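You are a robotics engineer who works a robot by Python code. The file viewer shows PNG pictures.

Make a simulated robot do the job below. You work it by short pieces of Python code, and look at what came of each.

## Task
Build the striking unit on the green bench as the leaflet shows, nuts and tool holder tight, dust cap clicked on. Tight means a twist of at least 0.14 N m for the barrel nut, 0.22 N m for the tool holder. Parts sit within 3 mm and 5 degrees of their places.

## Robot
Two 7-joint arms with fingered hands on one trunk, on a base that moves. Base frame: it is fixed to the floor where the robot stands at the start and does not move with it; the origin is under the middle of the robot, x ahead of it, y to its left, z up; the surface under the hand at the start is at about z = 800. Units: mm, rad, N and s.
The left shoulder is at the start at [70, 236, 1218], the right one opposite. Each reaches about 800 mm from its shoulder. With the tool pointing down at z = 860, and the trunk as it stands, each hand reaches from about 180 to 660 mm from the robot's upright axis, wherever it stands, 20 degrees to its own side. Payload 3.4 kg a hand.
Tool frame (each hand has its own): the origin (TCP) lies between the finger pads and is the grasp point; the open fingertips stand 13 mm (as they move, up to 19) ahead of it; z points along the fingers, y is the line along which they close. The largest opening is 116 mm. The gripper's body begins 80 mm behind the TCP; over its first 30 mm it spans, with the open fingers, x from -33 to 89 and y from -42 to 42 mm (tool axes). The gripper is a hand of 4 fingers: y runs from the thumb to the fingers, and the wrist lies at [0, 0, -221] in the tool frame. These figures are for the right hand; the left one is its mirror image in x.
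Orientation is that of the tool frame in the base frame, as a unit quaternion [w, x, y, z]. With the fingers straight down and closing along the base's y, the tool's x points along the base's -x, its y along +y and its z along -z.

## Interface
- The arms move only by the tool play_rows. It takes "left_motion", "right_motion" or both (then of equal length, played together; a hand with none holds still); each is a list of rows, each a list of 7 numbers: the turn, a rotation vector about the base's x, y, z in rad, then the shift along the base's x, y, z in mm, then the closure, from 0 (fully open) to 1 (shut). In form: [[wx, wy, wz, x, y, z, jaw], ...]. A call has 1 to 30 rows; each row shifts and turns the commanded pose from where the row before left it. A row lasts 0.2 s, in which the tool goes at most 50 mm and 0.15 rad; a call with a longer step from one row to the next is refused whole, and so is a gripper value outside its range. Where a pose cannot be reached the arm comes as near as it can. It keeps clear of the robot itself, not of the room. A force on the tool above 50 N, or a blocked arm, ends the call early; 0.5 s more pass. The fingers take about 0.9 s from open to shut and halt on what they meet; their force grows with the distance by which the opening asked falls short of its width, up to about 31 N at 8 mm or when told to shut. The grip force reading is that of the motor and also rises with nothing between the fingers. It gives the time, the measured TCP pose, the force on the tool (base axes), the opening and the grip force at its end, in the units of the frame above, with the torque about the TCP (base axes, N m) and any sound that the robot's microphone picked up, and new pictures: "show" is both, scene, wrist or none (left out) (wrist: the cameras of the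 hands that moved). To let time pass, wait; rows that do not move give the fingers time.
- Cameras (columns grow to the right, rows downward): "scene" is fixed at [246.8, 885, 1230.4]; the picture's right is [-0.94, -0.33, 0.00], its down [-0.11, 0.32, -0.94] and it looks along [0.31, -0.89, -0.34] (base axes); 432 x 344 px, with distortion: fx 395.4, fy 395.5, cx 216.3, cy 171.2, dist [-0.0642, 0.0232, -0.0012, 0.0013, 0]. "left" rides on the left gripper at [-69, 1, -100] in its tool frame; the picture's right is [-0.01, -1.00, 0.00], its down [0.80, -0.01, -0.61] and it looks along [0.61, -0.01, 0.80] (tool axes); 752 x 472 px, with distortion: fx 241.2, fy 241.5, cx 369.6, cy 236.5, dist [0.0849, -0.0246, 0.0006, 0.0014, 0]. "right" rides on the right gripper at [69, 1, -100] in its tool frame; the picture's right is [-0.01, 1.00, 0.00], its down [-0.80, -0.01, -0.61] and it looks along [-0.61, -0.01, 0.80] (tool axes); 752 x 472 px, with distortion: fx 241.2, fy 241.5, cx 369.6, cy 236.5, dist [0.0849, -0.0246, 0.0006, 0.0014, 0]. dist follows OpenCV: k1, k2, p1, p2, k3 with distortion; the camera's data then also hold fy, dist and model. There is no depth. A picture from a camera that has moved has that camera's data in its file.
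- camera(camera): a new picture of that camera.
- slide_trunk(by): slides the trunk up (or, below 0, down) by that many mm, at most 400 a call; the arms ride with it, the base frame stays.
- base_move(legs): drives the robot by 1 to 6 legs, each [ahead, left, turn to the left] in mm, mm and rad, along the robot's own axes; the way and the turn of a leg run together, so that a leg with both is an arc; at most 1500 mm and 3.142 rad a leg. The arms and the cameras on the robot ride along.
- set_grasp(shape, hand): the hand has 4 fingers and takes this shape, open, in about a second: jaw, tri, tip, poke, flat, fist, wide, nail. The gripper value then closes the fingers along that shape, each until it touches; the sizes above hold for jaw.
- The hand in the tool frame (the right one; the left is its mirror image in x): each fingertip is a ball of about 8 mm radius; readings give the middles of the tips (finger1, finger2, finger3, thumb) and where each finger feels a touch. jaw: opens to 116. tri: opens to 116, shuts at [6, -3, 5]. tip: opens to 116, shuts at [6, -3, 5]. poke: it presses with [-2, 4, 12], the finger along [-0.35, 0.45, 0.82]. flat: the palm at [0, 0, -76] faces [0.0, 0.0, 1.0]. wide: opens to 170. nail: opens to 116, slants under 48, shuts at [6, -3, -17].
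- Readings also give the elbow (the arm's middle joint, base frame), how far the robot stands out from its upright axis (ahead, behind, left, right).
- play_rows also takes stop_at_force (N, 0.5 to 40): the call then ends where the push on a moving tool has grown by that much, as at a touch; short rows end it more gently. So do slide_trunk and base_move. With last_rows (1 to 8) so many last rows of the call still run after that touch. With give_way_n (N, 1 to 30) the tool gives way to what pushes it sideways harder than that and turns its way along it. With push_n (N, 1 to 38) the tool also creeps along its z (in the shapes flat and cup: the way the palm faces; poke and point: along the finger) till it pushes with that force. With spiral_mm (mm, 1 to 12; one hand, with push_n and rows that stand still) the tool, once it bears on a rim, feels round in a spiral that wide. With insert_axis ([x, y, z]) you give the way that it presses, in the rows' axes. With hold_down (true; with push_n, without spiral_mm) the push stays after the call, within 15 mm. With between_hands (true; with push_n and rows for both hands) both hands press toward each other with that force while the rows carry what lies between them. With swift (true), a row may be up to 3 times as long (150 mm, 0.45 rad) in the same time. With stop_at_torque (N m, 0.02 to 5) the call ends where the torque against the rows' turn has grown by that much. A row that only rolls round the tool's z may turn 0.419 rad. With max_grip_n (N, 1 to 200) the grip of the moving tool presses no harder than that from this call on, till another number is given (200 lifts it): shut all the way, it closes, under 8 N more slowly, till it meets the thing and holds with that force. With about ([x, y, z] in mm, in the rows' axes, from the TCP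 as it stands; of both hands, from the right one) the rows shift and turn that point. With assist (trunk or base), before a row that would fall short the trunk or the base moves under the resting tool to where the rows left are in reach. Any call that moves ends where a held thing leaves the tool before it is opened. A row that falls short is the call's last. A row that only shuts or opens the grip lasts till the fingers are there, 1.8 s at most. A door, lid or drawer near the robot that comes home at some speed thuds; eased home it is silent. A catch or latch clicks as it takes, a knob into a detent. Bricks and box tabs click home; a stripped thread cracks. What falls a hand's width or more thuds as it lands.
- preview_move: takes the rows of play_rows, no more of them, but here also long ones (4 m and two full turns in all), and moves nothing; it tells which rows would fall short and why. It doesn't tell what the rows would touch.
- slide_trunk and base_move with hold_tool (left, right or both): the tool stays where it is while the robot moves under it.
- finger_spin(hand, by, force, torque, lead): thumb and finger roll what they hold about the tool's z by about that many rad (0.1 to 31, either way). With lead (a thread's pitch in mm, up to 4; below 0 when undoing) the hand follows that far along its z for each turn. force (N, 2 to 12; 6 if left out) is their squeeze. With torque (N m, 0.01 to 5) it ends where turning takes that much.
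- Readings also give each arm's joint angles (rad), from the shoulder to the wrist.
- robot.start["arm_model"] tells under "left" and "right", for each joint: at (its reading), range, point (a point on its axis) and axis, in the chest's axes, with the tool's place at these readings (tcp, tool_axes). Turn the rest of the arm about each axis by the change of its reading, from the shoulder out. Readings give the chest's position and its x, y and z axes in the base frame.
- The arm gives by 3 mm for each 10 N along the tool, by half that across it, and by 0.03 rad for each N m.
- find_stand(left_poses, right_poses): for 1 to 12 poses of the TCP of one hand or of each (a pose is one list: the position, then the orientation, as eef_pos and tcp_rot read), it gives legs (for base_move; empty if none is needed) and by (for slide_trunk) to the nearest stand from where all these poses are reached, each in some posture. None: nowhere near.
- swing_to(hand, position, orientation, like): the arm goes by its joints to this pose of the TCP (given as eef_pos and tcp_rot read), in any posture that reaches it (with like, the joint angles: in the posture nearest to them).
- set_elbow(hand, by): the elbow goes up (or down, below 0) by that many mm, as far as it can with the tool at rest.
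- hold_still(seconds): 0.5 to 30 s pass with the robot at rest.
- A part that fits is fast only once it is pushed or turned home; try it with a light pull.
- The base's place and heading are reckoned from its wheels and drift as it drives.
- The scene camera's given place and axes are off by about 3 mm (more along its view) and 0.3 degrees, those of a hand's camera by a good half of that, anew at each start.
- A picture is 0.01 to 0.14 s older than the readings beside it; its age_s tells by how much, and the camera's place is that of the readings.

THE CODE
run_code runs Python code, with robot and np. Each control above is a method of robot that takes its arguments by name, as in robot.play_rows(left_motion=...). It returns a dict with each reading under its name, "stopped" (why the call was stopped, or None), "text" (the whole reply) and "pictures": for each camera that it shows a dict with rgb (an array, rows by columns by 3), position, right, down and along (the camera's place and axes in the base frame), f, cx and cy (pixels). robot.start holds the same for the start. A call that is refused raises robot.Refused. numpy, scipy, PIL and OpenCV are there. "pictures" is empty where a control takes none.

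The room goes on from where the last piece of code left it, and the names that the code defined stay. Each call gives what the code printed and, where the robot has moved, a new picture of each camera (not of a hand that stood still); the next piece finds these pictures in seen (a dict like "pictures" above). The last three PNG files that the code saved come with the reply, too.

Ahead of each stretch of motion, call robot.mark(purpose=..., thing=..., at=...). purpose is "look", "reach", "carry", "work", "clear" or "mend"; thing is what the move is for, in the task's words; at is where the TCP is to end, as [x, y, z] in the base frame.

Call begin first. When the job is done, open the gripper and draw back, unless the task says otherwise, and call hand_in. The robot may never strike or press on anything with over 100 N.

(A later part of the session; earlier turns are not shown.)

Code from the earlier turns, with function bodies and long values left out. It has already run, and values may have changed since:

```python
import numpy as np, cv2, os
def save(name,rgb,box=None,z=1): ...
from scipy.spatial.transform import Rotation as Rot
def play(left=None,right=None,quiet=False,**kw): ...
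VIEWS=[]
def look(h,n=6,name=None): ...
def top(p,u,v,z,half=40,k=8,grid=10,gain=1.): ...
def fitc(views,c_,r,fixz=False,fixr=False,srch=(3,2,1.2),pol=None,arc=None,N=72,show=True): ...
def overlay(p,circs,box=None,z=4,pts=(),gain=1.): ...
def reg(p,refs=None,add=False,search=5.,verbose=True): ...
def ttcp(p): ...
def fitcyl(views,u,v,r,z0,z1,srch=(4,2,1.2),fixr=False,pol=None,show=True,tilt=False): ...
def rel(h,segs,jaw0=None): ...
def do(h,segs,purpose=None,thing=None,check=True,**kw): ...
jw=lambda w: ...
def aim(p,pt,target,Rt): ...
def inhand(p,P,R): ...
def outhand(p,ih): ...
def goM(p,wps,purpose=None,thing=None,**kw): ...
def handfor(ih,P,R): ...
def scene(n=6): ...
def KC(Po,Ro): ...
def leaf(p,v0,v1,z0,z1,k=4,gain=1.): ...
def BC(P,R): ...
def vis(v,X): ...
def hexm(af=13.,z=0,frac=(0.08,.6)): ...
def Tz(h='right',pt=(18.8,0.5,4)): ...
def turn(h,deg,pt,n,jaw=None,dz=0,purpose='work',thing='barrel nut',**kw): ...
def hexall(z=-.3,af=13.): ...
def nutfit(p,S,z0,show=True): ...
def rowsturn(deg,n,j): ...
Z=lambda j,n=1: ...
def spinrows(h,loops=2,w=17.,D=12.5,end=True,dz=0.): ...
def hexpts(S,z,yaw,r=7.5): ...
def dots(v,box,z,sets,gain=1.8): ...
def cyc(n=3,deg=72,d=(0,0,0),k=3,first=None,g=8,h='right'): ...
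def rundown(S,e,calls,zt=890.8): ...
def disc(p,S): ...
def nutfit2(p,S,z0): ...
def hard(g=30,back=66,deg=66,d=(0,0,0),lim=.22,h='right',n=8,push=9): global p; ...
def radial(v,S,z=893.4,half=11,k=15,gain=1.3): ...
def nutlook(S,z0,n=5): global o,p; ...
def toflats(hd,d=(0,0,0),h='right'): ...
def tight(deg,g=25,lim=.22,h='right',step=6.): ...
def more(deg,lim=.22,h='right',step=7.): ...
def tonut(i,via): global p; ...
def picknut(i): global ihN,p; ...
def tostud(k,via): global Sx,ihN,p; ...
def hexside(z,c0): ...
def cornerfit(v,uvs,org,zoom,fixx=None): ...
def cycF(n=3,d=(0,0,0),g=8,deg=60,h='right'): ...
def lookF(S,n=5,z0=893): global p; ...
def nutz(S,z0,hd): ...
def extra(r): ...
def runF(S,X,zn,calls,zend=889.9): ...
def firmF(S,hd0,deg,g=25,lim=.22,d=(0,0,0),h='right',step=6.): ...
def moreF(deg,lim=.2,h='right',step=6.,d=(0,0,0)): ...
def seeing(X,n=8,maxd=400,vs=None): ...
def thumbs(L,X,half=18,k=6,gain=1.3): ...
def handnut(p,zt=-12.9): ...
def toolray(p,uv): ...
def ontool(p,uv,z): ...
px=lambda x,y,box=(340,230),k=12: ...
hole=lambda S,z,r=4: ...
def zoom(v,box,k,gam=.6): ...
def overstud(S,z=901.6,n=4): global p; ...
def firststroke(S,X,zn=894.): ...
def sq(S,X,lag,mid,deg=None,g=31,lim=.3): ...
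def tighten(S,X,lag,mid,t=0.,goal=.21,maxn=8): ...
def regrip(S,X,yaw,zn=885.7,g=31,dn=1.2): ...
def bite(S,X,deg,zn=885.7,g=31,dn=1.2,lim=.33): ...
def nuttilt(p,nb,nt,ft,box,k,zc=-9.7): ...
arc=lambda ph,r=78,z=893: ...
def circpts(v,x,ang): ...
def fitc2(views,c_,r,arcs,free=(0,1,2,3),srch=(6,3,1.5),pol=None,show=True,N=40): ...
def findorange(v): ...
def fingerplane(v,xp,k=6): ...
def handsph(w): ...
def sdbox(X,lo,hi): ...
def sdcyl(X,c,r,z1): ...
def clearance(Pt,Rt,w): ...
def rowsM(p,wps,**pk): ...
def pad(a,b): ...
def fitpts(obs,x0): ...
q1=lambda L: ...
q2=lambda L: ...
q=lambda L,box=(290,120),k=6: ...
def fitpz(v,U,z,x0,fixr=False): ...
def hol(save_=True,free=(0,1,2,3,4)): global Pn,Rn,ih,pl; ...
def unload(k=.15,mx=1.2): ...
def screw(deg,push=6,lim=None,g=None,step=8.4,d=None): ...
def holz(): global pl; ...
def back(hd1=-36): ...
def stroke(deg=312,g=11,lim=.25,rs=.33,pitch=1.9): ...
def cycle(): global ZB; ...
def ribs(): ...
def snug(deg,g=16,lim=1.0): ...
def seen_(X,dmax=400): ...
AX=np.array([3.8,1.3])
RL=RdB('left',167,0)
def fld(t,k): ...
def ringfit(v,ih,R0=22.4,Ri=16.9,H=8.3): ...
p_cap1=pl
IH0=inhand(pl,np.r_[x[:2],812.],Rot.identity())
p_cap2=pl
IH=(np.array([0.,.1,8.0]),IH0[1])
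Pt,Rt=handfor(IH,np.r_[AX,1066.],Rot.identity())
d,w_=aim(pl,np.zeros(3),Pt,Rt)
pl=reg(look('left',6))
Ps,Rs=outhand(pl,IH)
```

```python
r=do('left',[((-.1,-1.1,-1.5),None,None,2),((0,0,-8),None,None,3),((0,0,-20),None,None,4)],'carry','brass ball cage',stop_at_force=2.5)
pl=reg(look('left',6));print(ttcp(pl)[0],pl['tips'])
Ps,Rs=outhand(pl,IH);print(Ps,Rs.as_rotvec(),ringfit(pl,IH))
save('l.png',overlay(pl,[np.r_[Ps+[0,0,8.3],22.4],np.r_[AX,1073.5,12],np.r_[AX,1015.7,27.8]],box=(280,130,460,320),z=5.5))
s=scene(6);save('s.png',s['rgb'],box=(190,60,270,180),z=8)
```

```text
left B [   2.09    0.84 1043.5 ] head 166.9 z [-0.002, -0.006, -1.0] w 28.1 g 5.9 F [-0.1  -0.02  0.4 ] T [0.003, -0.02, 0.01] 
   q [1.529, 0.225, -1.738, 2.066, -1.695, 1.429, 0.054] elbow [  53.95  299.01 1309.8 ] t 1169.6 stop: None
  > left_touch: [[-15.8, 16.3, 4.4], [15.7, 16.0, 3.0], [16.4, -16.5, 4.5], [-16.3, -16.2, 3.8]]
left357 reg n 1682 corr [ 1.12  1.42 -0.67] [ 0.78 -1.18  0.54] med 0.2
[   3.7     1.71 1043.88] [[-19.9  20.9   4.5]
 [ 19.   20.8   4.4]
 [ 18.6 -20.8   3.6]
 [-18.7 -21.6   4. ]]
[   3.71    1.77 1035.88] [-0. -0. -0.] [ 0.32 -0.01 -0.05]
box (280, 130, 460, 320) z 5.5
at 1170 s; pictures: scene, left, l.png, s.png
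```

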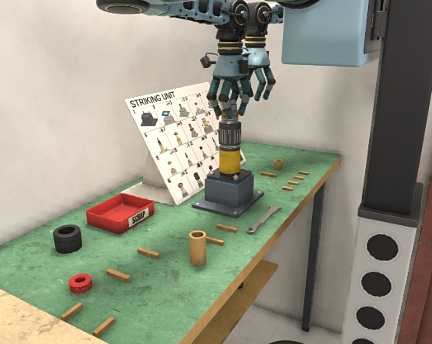

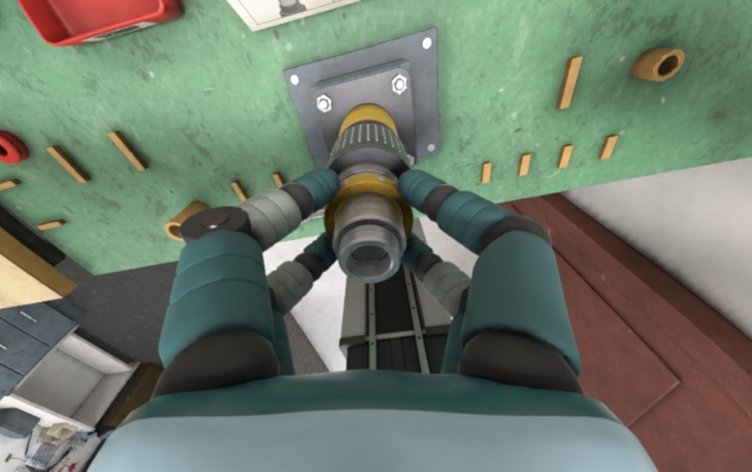

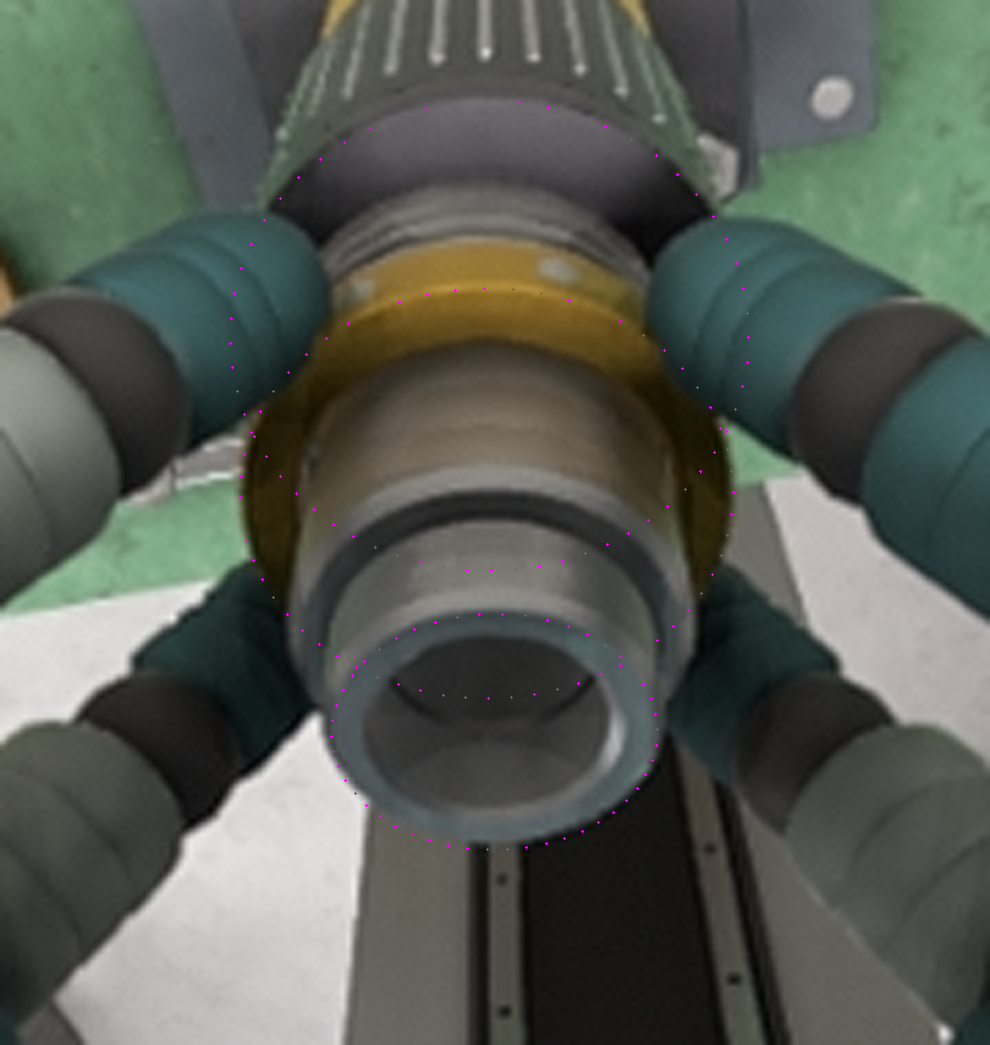

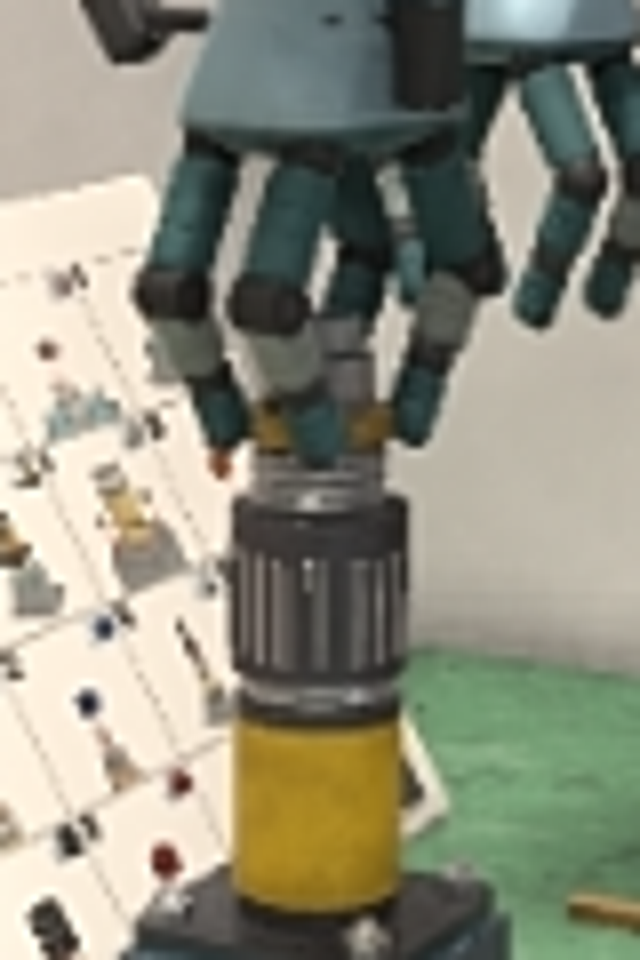

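```python
r=do('left',[((0,0,-1.2),None,None,1),((0,0,0),None,jw(46),3),((1,2,54),None,jw(52),4)],'clear','brass ball cage')
pl=reg(look('left',6));print(ttcp(pl)[0]);p_br_done=pl
x=fitc([pl],(*AX,1042.5),22.4,fixr=True,srch=(3,2,1.2),arc=(180,100))
save('l.png',overlay(pl,[np.r_[AX,1042.6,22.4],np.r_[AX,1034.3,22.4],np.r_[AX,1073.5,12],np.r_[AX,1015.7,27.8]],box=(320,110,430,230),z=8))
s=scene(6);save('s.png',s['rgb'],box=(200,85,260,165),z=11)
save('a.png',top(s,220,380,803,half=200,k=2.6,grid=50))
```

```text
left B [   3.      2.11 1096.8 ] head 167.1 z [-0.002, -0.008, -1.0] w 51.4 g 0.1 F [ 0.1   0.02 -0.2 ] T [-0.007, -0.021, 0.01] 
   q [1.606, 0.246, -1.62, 2.096, -1.566, 1.511, 0.051] elbow [  56.77  304.74 1332.2 ] t 1172.6 stop: None
left358 reg n 1904 corr [ 0.67  0.64 -1.08] [ 0.64 -2.66  0.31] med 0.2
[   4.34    3.82 1096.42]
c [   3.56    1.14 1042.52] dia 44.80 n 66 med 0.21
box (320, 110, 430, 230) z 8
at 1173 s; pictures: scene, left, l.png, s.png, a.png
```

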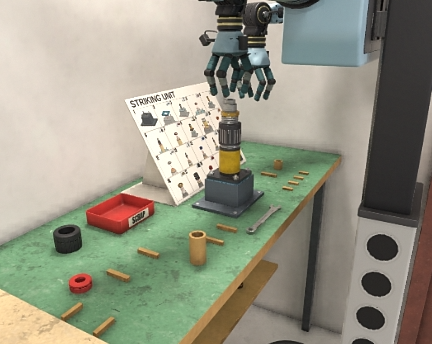

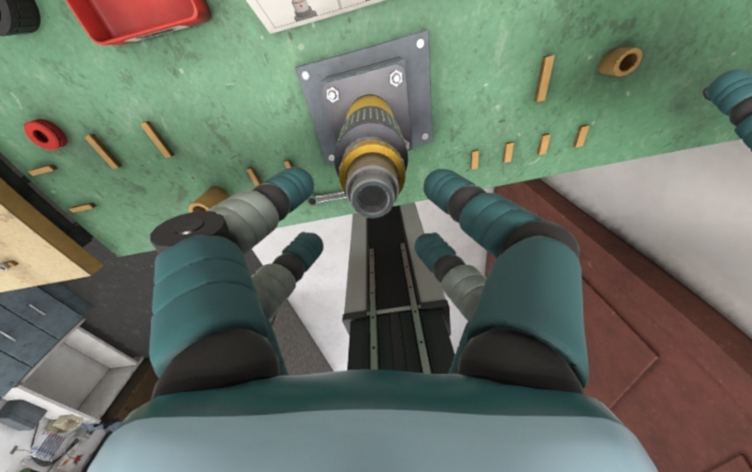

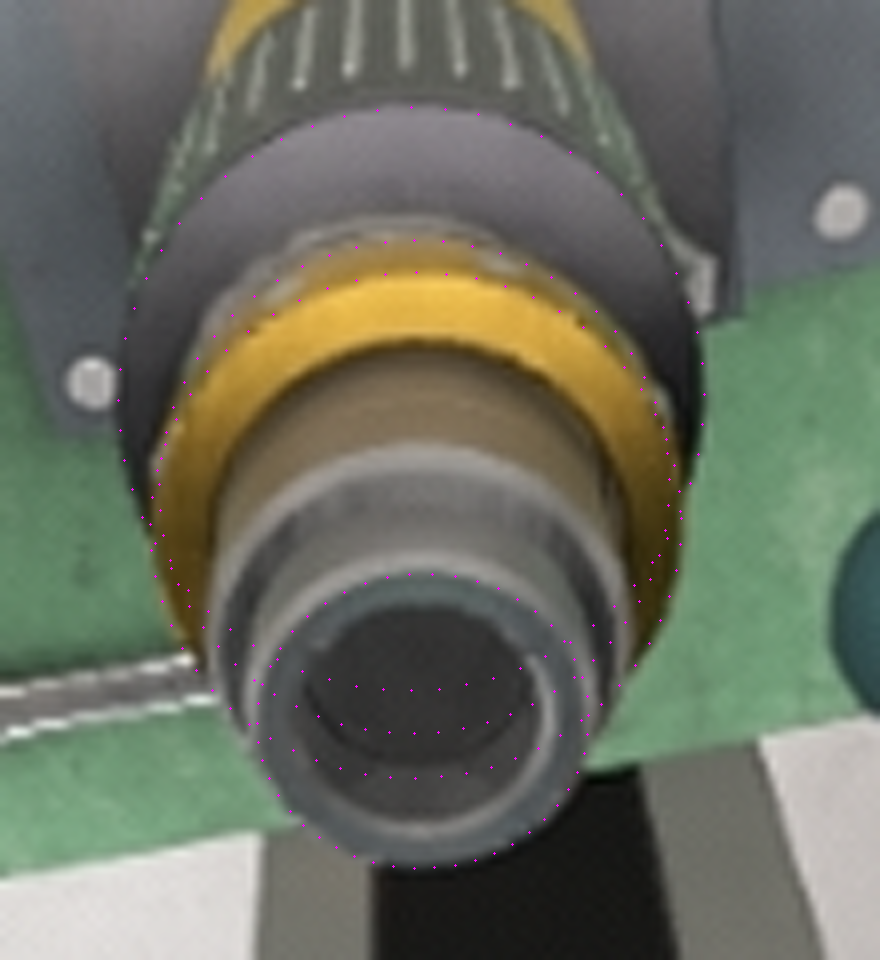

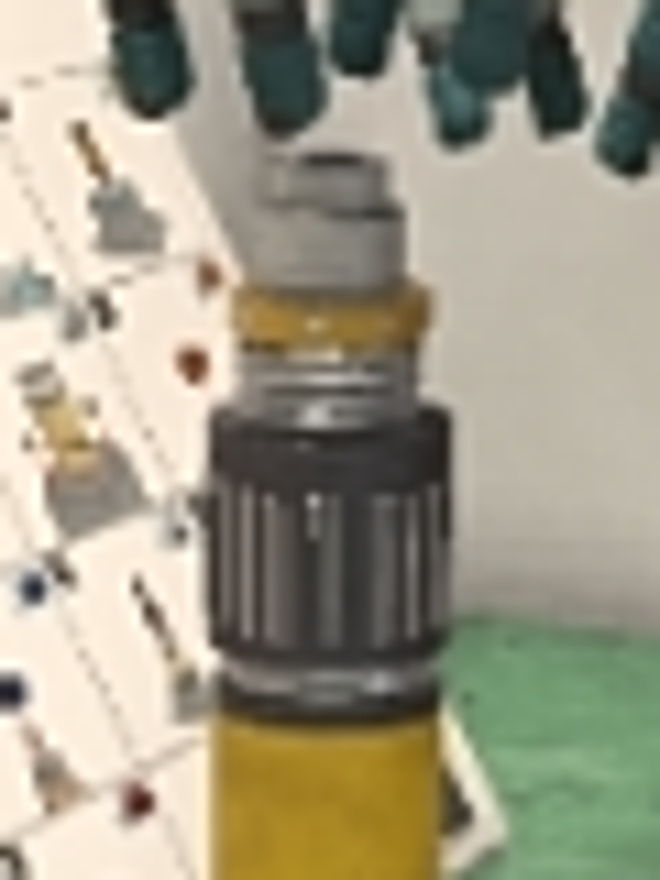

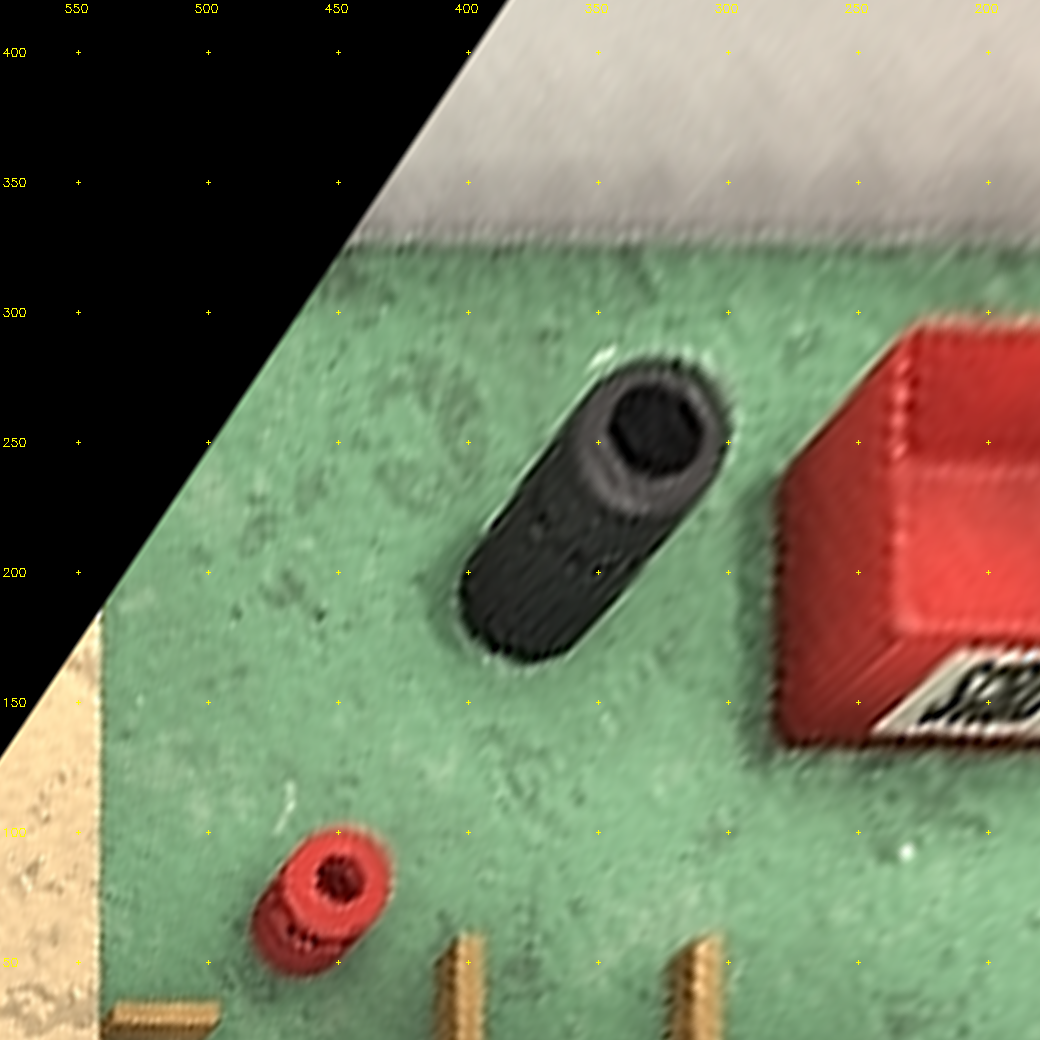

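```python
SL=np.array([192.,377.])
r=goM(pl,[((35,90,1090),RL,jw(56)),((140,290,965),RL,jw(64)),((*SL,875),RL,jw(66))],'reach','black sleeve',pk=dict(step=45))
pl=reg(look('left',6));print(ttcp(pl)[0]);p_sl=pl
save('l.png',overlay(pl,[np.r_[SL,842,27],np.r_[SL,842,17],np.r_[SL,803,27]],box=(290,100,450,260),z=6,gain=1.6))
```

```text
left B [190.87 377.63 871.9 ] head 166.9 z [0.002, -0.0, -1.0] w 64.5 g 0.1 F [ 0.2   0.64 -0.3 ] T [0.028, 0.015, 0.0] 
   q [1.234, 0.955, -1.841, 1.391, -1.688, 0.998, -1.3] elbow [ -49.97  474.09 1258.7 ] t 1176.3 stop: None
left359 reg n 665 corr [-0.24  0.05  0.5 ] [-0.01 -2.03  0.51] med 0.26
[190.49 376.97 873.7 ]
box (290, 100, 450, 260) z 6
at 1176 s; pictures: scene, left, l.png
```

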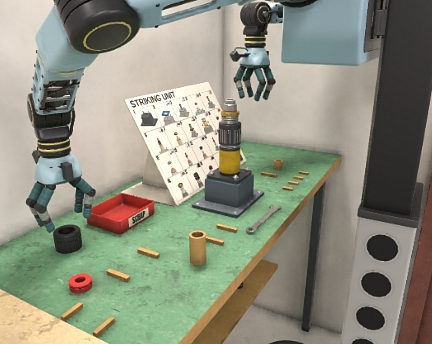

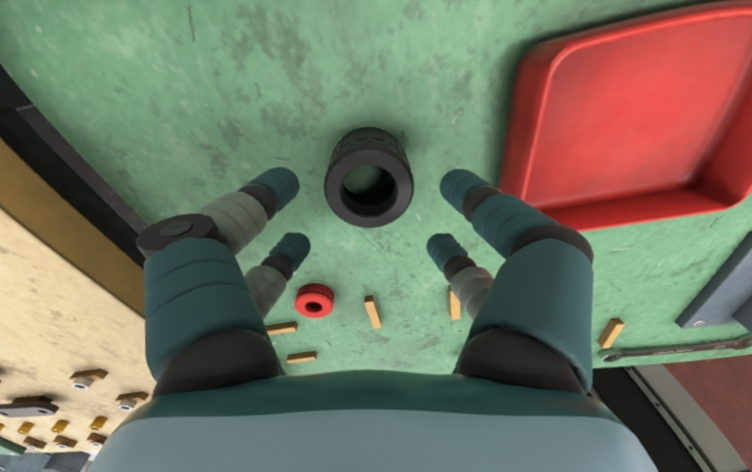

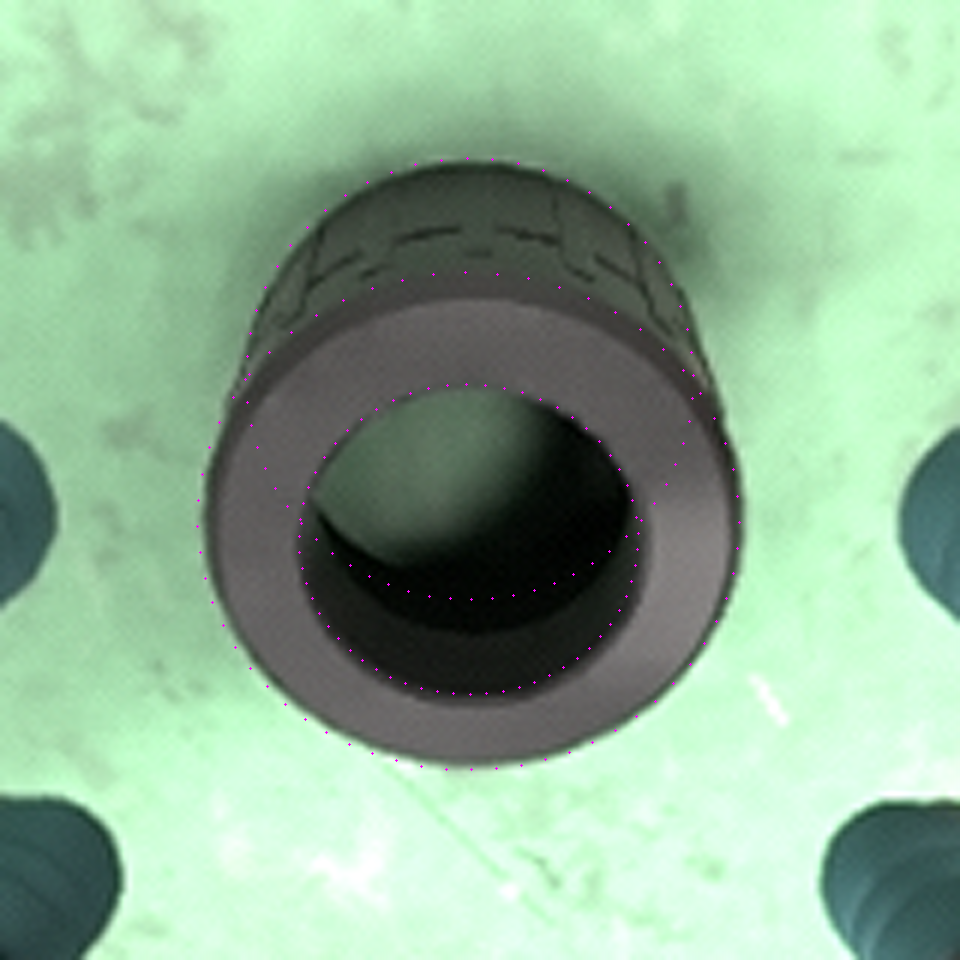

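```python
xi=fitc([pl],(191.7,376.5,842),17.2,fixz=True,srch=(2,1.5,1.2))
xo=fitc([pl],(191.7,376.5,840.5),27,fixz=True,srch=(2,1.5,1.2),arc=(0,95))
xb=fitc([pl],(191.7,376.5,803.5),27,fixz=True,srch=(2,1.5,1.2),arc=(180,70))
xc=fitcyl([pl,VIEWS[253]],191.7,376.5,27,806,836)
save('a.png',np.hstack([top(v,63,464,818,half=35,k=7,grid=10) for v in (p_cap1,p_cap2,pl)]))
```

```text
c [190.92 376.84 842.  ] dia 35.03 n 68 med 0.25
c [191.44 376.58 840.5 ] dia 54.55 n 72 med 0.09
c [190.89 376.66 803.5 ] dia 55.56 n 72 med 0.10
axis [194.4  375.91] dia 52.72 tilt deg [0. 0.] n 41 med 0.10
at 1176 s; pictures: a.png
```

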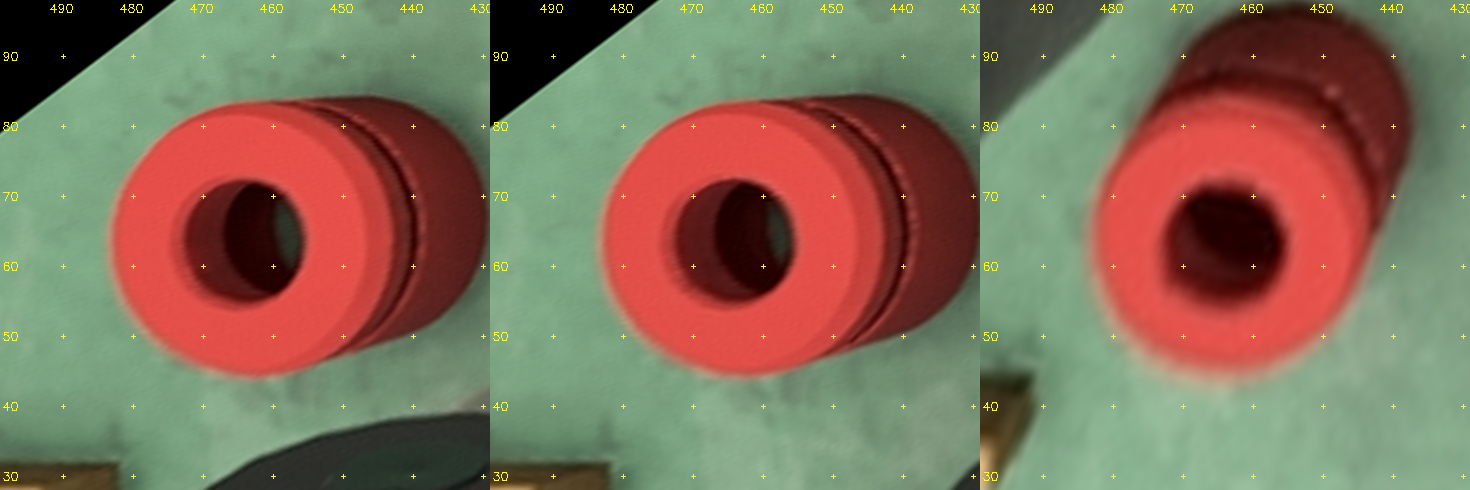

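```python
SL=np.array([191.2,376.7])
d,w_=aim(pl,np.zeros(3),np.r_[SL,833.],RL);print(d,w_)
r=do('left',[(d,w_,jw(56),5)],'reach','black sleeve',max_grip_n=9)
pl=reg(look('left',4));P,R=ttcp(pl);print(P,pl['tips'])
e=np.r_[SL,833.]-P;print(e)
if np.abs(e).max()<2.5:
    r=play(left=rel('left',[((e[0]*.7,e[1]*.7,0),None,1.,1)])+Z(1.,4),max_grip_n=9)
    pl=reg(look('left',6));P,R=ttcp(pl);print(P,pl['tips'])
    xi=fitc([pl],(*SL,842),17.4,fixz=True,srch=(3,2,1.2))
    xo=fitc([pl],(*SL,840.5),27.2,fixz=True,srch=(3,2,1.2),arc=(0,95))
save('l.png',overlay(pl,[np.r_[SL,842,17.4],np.r_[SL,840.5,27.2],np.r_[SL,803,27.2]],box=(260,120,490,320),z=5,gain=1.5))
```

```text
[  0.71  -0.27 -40.7 ] [-0.  0.  0.]
left B [190.03 375.98 833.5 ] head 167.0 z [-0.004, -0.002, -1.0] w 55.4 g 0.2 F [-0.34  0.25 -0.8 ] T [-0.015, 0.028, 0.02] 
   q [1.15, 0.867, -1.841, 1.253, -1.669, 0.929, -1.344] elbow [ -38.91  457.04 1240.1 ] t 1177.8 stop: None
left360 reg n 518 corr [-2.02 -1.02  0.53] [-0.15 -0.46 -0.48] med 0.26
[190.77 375.18 834.69] [[-19.2  36.    5.6]
 [ 19.6  36.2   3.8]
 [ 18.9 -36.    3.3]
 [-18.4 -36.    4.2]]
[ 0.43  1.52 -1.69]
left B [191.72 376.15 833.5 ] head 167.0 z [-0.002, -0.002, -1.0] w 38.6 g 8.9 F [ 0.1  -0.59 -0.9 ] T [-0.023, 0.017, -0.02] 
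   q [1.15, 0.867, -1.841, 1.251, -1.669, 0.929, -1.347] elbow [ -38.91  457.04 1240.1 ] t 1179.4 stop: None
  > left_touch: [[-14.6, 22.8, 4.3], [15.3, 23.2, 4.1], [14.5, -23.4, 3.9], [-15.2, -22.7, 5.1]]
left361 reg n 528 corr [-0.66 -1.71 -0.04] [ 0.07 -1.98 -0.6 ] med 0.26
[191.1  376.26 834.58] [[-19.7  26.7   3.5]
 [ 19.3  27.6   3.7]
 [ 19.4 -27.2   4. ]
 [-19.2 -25.8   4.6]]
c [190.62 376.66 842.  ] dia 35.19 n 71 med 0.27
c [189.92 376.65 840.5 ] dia 52.31 n 72 med 0.15
box (260, 120, 490, 320) z 5
at 1179 s; pictures: scene, left, l.png
```

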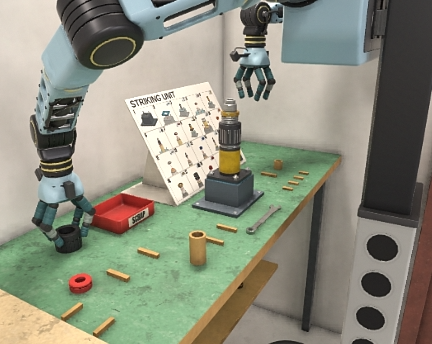

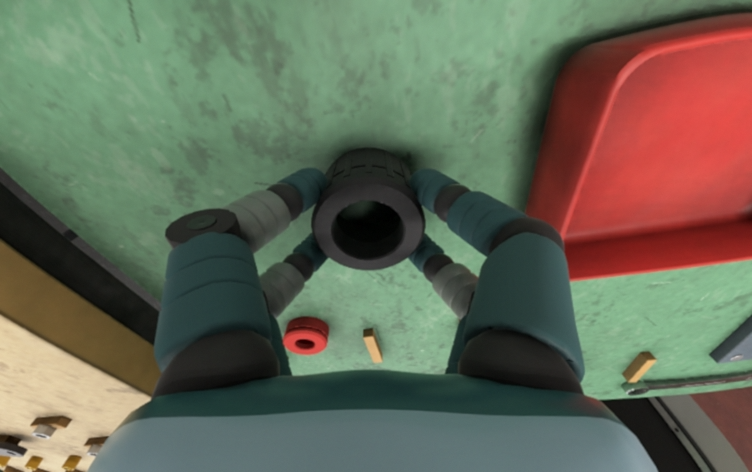

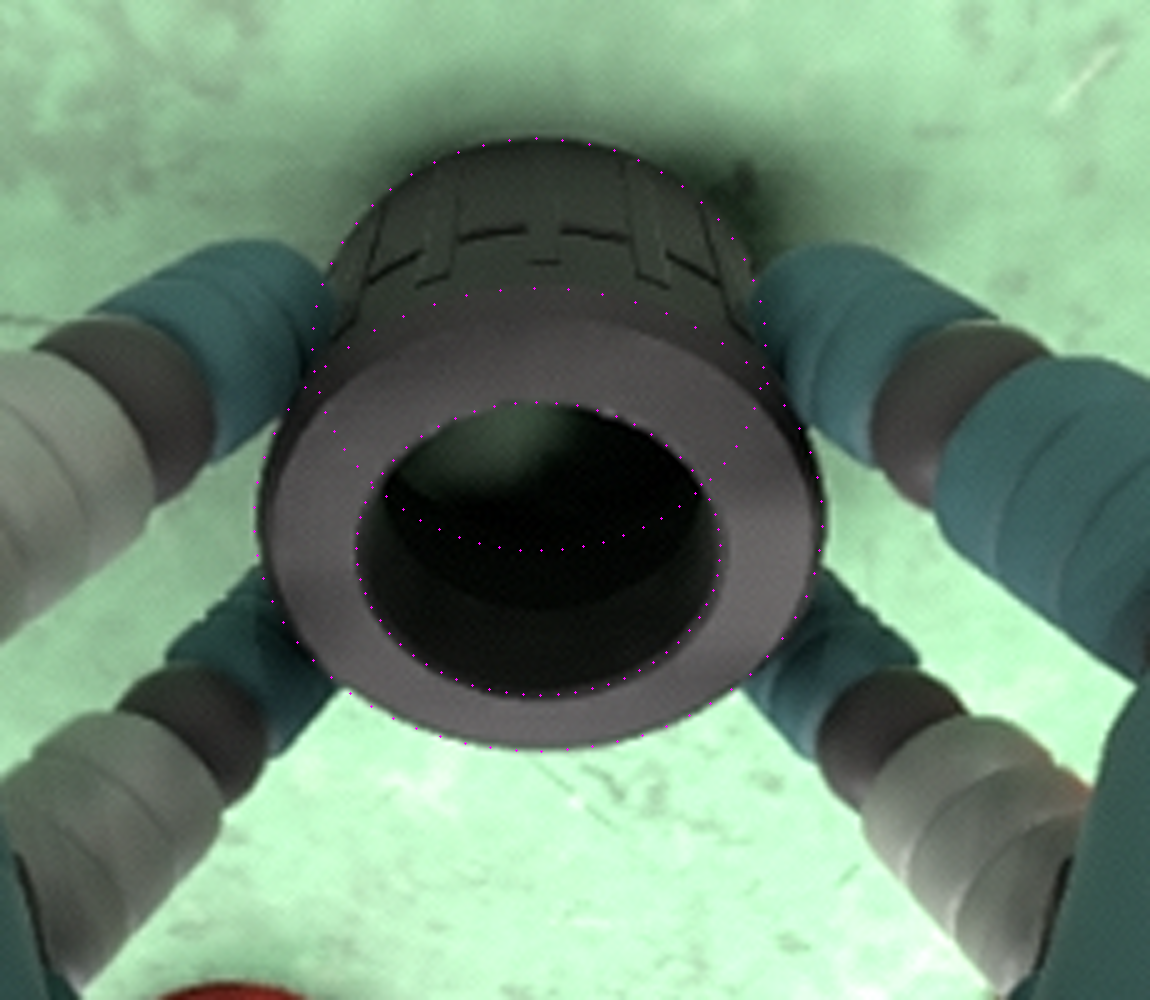

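```python
p_slg=pl
IH=inhand(pl,np.r_[191.0,376.7,803.],Rot.identity());print(IH[0])
Pt,Rt=handfor(IH,np.r_[AX,1082.],Rot.identity());P0=ttcp(pl)[0];print(Pt)
r=goM(pl,[(P0+[-4,-3,45],RL),((140,300,965),RL),((50,125,1100),RL),((16,48,1118),RL),(Pt,Rt)],'carry','black sleeve',pk=dict(step=28))
pl=reg(look('left',6));print(ttcp(pl)[0],pl['tips'])
Ps,Rs=outhand(pl,IH);print(Ps,Rs.as_rotvec())
save('l.png',overlay(pl,[np.r_[Ps+[0,0,39],17.4],np.r_[Ps+[0,0,37.5],27.2],np.r_[Ps,27.2],np.r_[AX,1042.5,22.4],np.r_[AX,1015.7,27.8]],box=(270,90,470,290),z=5.5,gain=1.3))
```

```text
[ 0.14  0.46 31.58]
[   3.9     0.86 1113.58]
left B [   5.48    1.19 1114.  ] head 167.0 z [-0.004, 0.0, -1.0] w 38.2 g 8.8 F [-0.45 -0.98  0.1 ] T [-0.003, -0.041, -0.01] 
   q [1.655, 0.241, -1.602, 2.082, -1.506, 1.518, 0.04] elbow [  54.58  302.66 1348.9 ] t 1185.2 stop: None
  > left_touch: [[-14.9, 23.3, 5.0], [15.2, 22.7, 4.3], [15.0, -23.3, 3.9], [-15.0, -22.0, 3.3]]
left362 reg n 1901 corr [ 2.61  1.36 -0.87] [ 0.84 -1.16 -0.35] med 0.2
[   6.43    2.95 1113.05] [[-19.7  26.7   3.5]
 [ 19.3  27.6   3.7]
 [ 19.4 -27.2   4. ]
 [-19.2 -25.8   4.6]]
[   6.32    3.4  1081.47] [ 0. -0.  0.]
box (270, 90, 470, 290) z 5.5
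at 1185 s; pictures: scene, left, l.png
```

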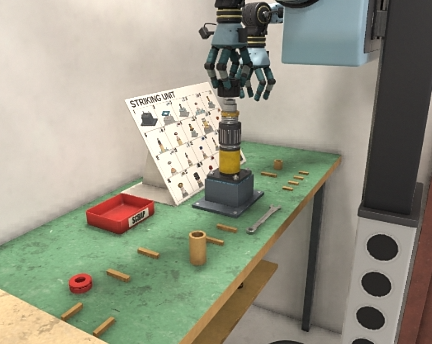

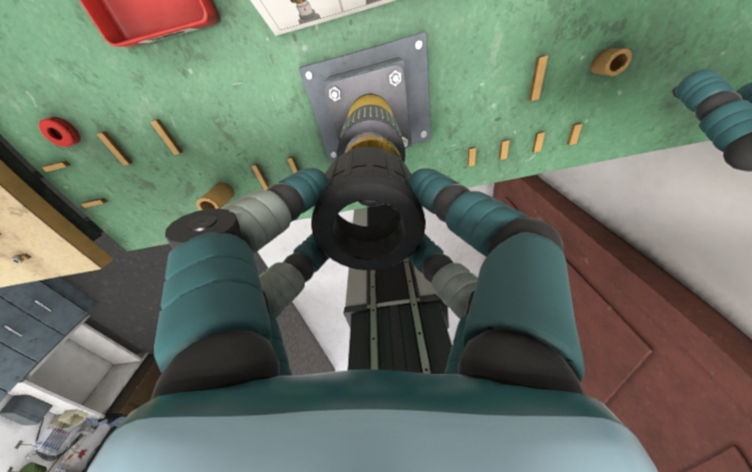

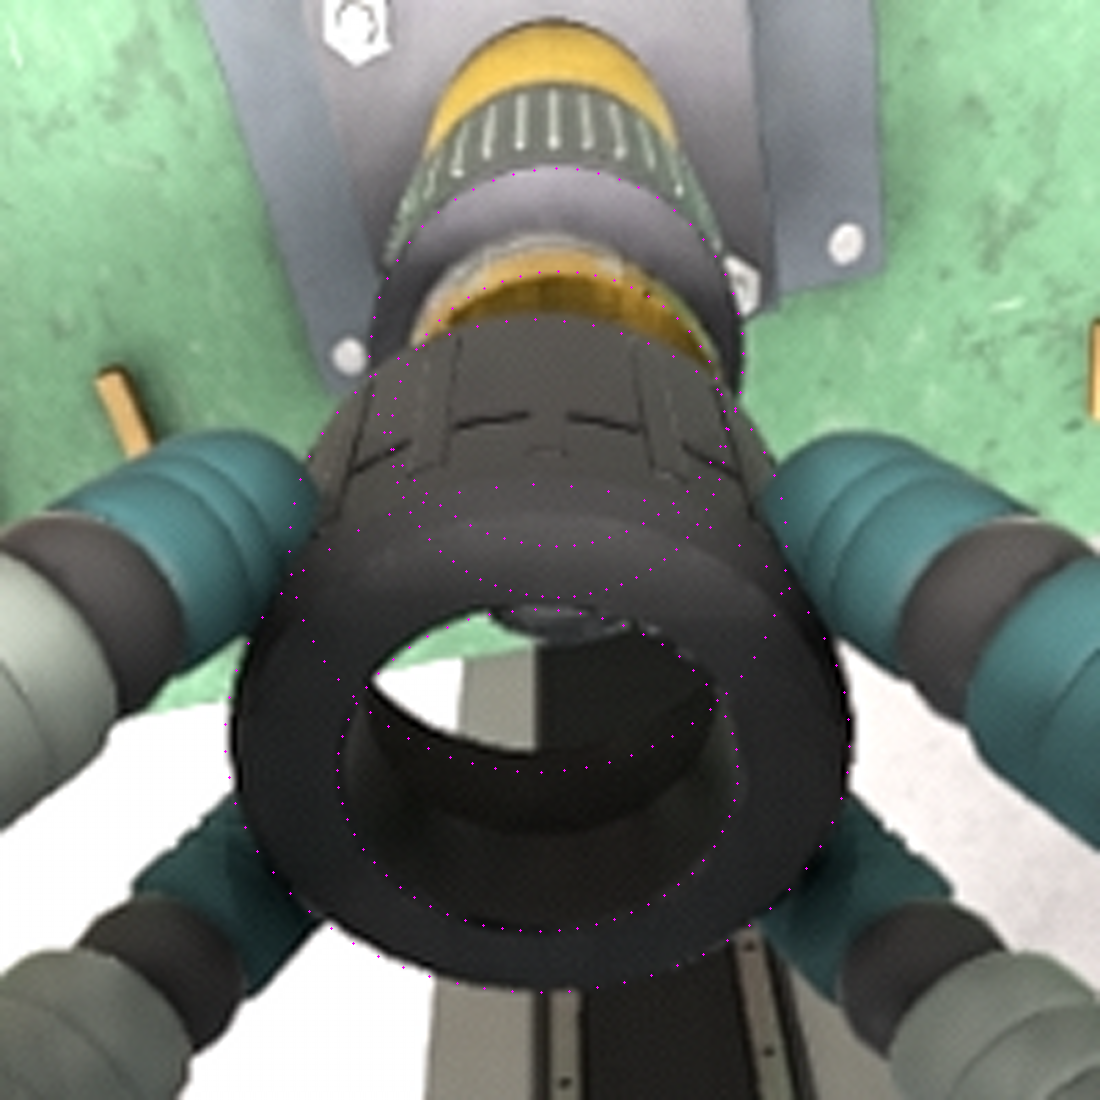

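```python
AX=np.array([3.7,1.25])
Pt,Rt=handfor(IH,np.r_[AX,1047.],Rot.identity())
d,w_=aim(pl,np.zeros(3),Pt,Rt);print(d,w_)
r=do('left',[(d*[1,1,.3],w_,None,2),(d*[0,0,.7],None,None,3)],'carry','black sleeve')
pl=reg(look('left',6));print(ttcp(pl)[0],pl['tips'])
Ps,Rs=outhand(pl,IH);print(Ps,Rs.as_rotvec())
save('l.png',overlay(pl,[np.r_[Ps+[0,0,39],17.4],np.r_[Ps+[0,0,37.5],27.2],np.r_[Ps,27.2],np.r_[AX,1073.5,12],np.r_[AX,1015.7,27.8]],box=(270,90,470,290),z=5.5,gain=1.5))
```

```text
[ -2.62  -2.15 -34.47] [-0.  0. -0.]
left B [   1.09   -2.36 1077.9 ] head 167.0 z [-0.004, 0.0, -1.0] w 38.1 g 8.7 F [-0.32  0.76  0.1 ] T [-0.023, 0.017, 0.0] 
   q [1.604, 0.22, -1.677, 2.077, -1.59, 1.466, 0.058] elbow [  56.33  297.47 1331.9 ] t 1186.9 stop: None
  > left_touch: [[-15.1, 22.2, 5.8], [15.1, 22.6, 4.4], [14.4, -23.5, 4.6], [-15.1, -21.5, 4.6]]
left363 reg n 1781 corr [ 1.38  1.35 -0.6 ] [-0.02 -0.45 -0.92] med 0.2
[   2.88   -0.17 1079.13] [[-19.7  26.7   3.5]
 [ 19.3  27.6   3.7]
 [ 19.4 -27.2   4. ]
 [-19.2 -25.8   4.6]]
[   2.77    0.3  1047.55] [ 0. -0.  0.]
box (270, 90, 470, 290) z 5.5
at 1187 s; pictures: scene, left, l.png
```

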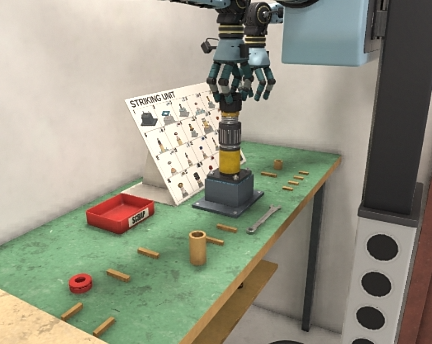

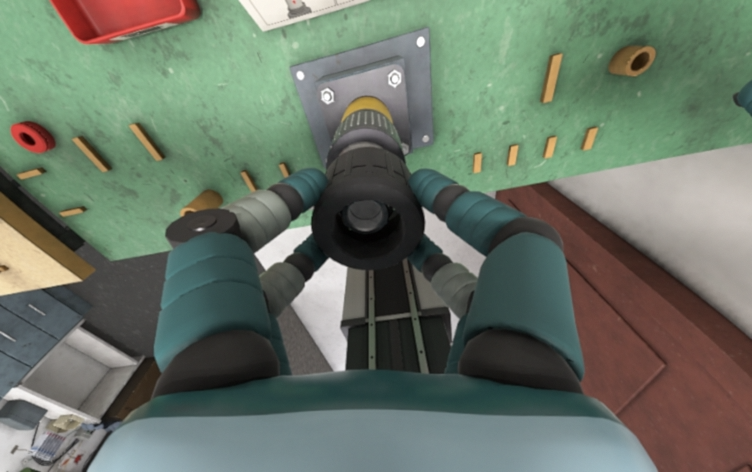

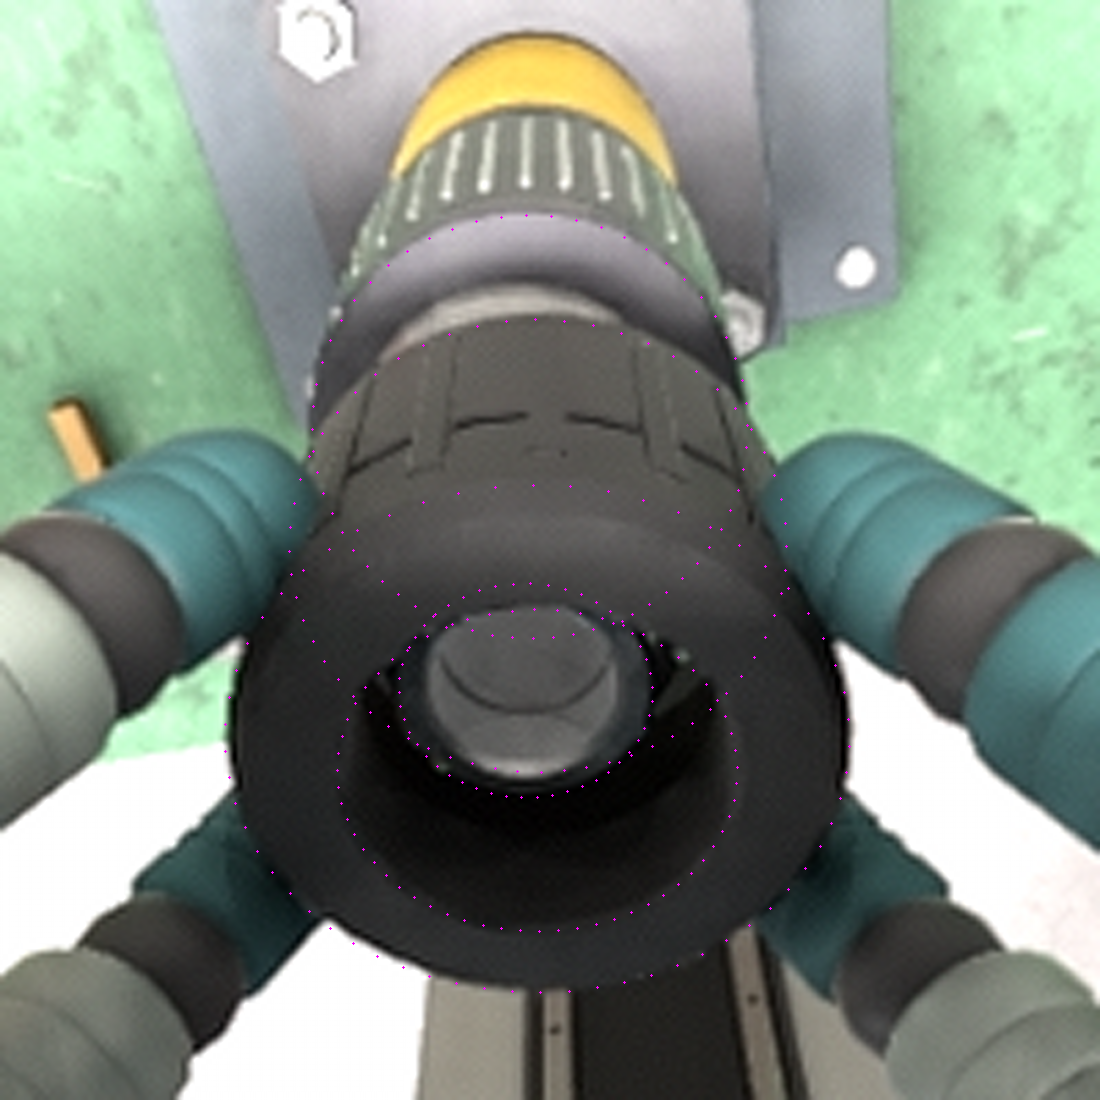

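```python
r=do('left',[((.9,.9,-3),None,None,2),((0,0,-22),None,None,5),((0,0,-8),None,None,5)],'carry','black sleeve',stop_at_force=2.5)
pl=reg(look('left',6));print(ttcp(pl)[0],pl['tips'])
Ps,Rs=outhand(pl,IH);print(Ps,Rs.as_rotvec())
save('l.png',overlay(pl,[np.r_[Ps+[0,0,39],17.4],np.r_[Ps+[0,0,37.5],27.2],np.r_[Ps,27.2],np.r_[AX,1073.5,12],np.r_[AX,1015.7,27.8]],box=(270,100,470,300),z=5.5,gain=1.5))
s=scene(6);save('s.png',s['rgb'],box=(200,85,260,165),z=11)
```

```text
left B [   3.15   -0.71 1049.2 ] head 167.0 z [-0.004, 0.0, -1.0] w 38.0 g 9.2 F [-0.95  0.25 -1.3 ] T [0.016, -0.038, 0.01] 
   q [1.56, 0.218, -1.74, 2.063, -1.662, 1.422, 0.052] elbow [  56.98  299.1  1319.8 ] t 1189.7 stop: stopped in row 12 (left hand): the force on the tool changed by as much as was asked; the commanded pose now lies on the row's line, as far along as the tool got
  > left_touch: [[-15.2, 23.5, 5.0], [15.2, 23.0, 4.6], [15.2, -22.6, 4.3], [-15.4, -21.9, 4.2]]
  > stopped in row 12 (left hand): the force on the tool changed by as much as was asked; the commanded pose now lies on the row's line, as far along as the tool got
left364 reg n 1683 corr [-0.3   1.07  0.98] [0.9  0.13 0.04] med 0.19
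[   4.29    1.07 1050.22] [[-19.7  26.7   3.5]
 [ 19.3  27.6   3.7]
 [ 19.4 -27.2   4. ]
 [-19.2 -25.8   4.6]]
[   4.18    1.55 1018.64] [0. 0. 0.]
box (270, 100, 470, 300) z 5.5
at 1190 s; pictures: scene, left, l.png, s.png
```

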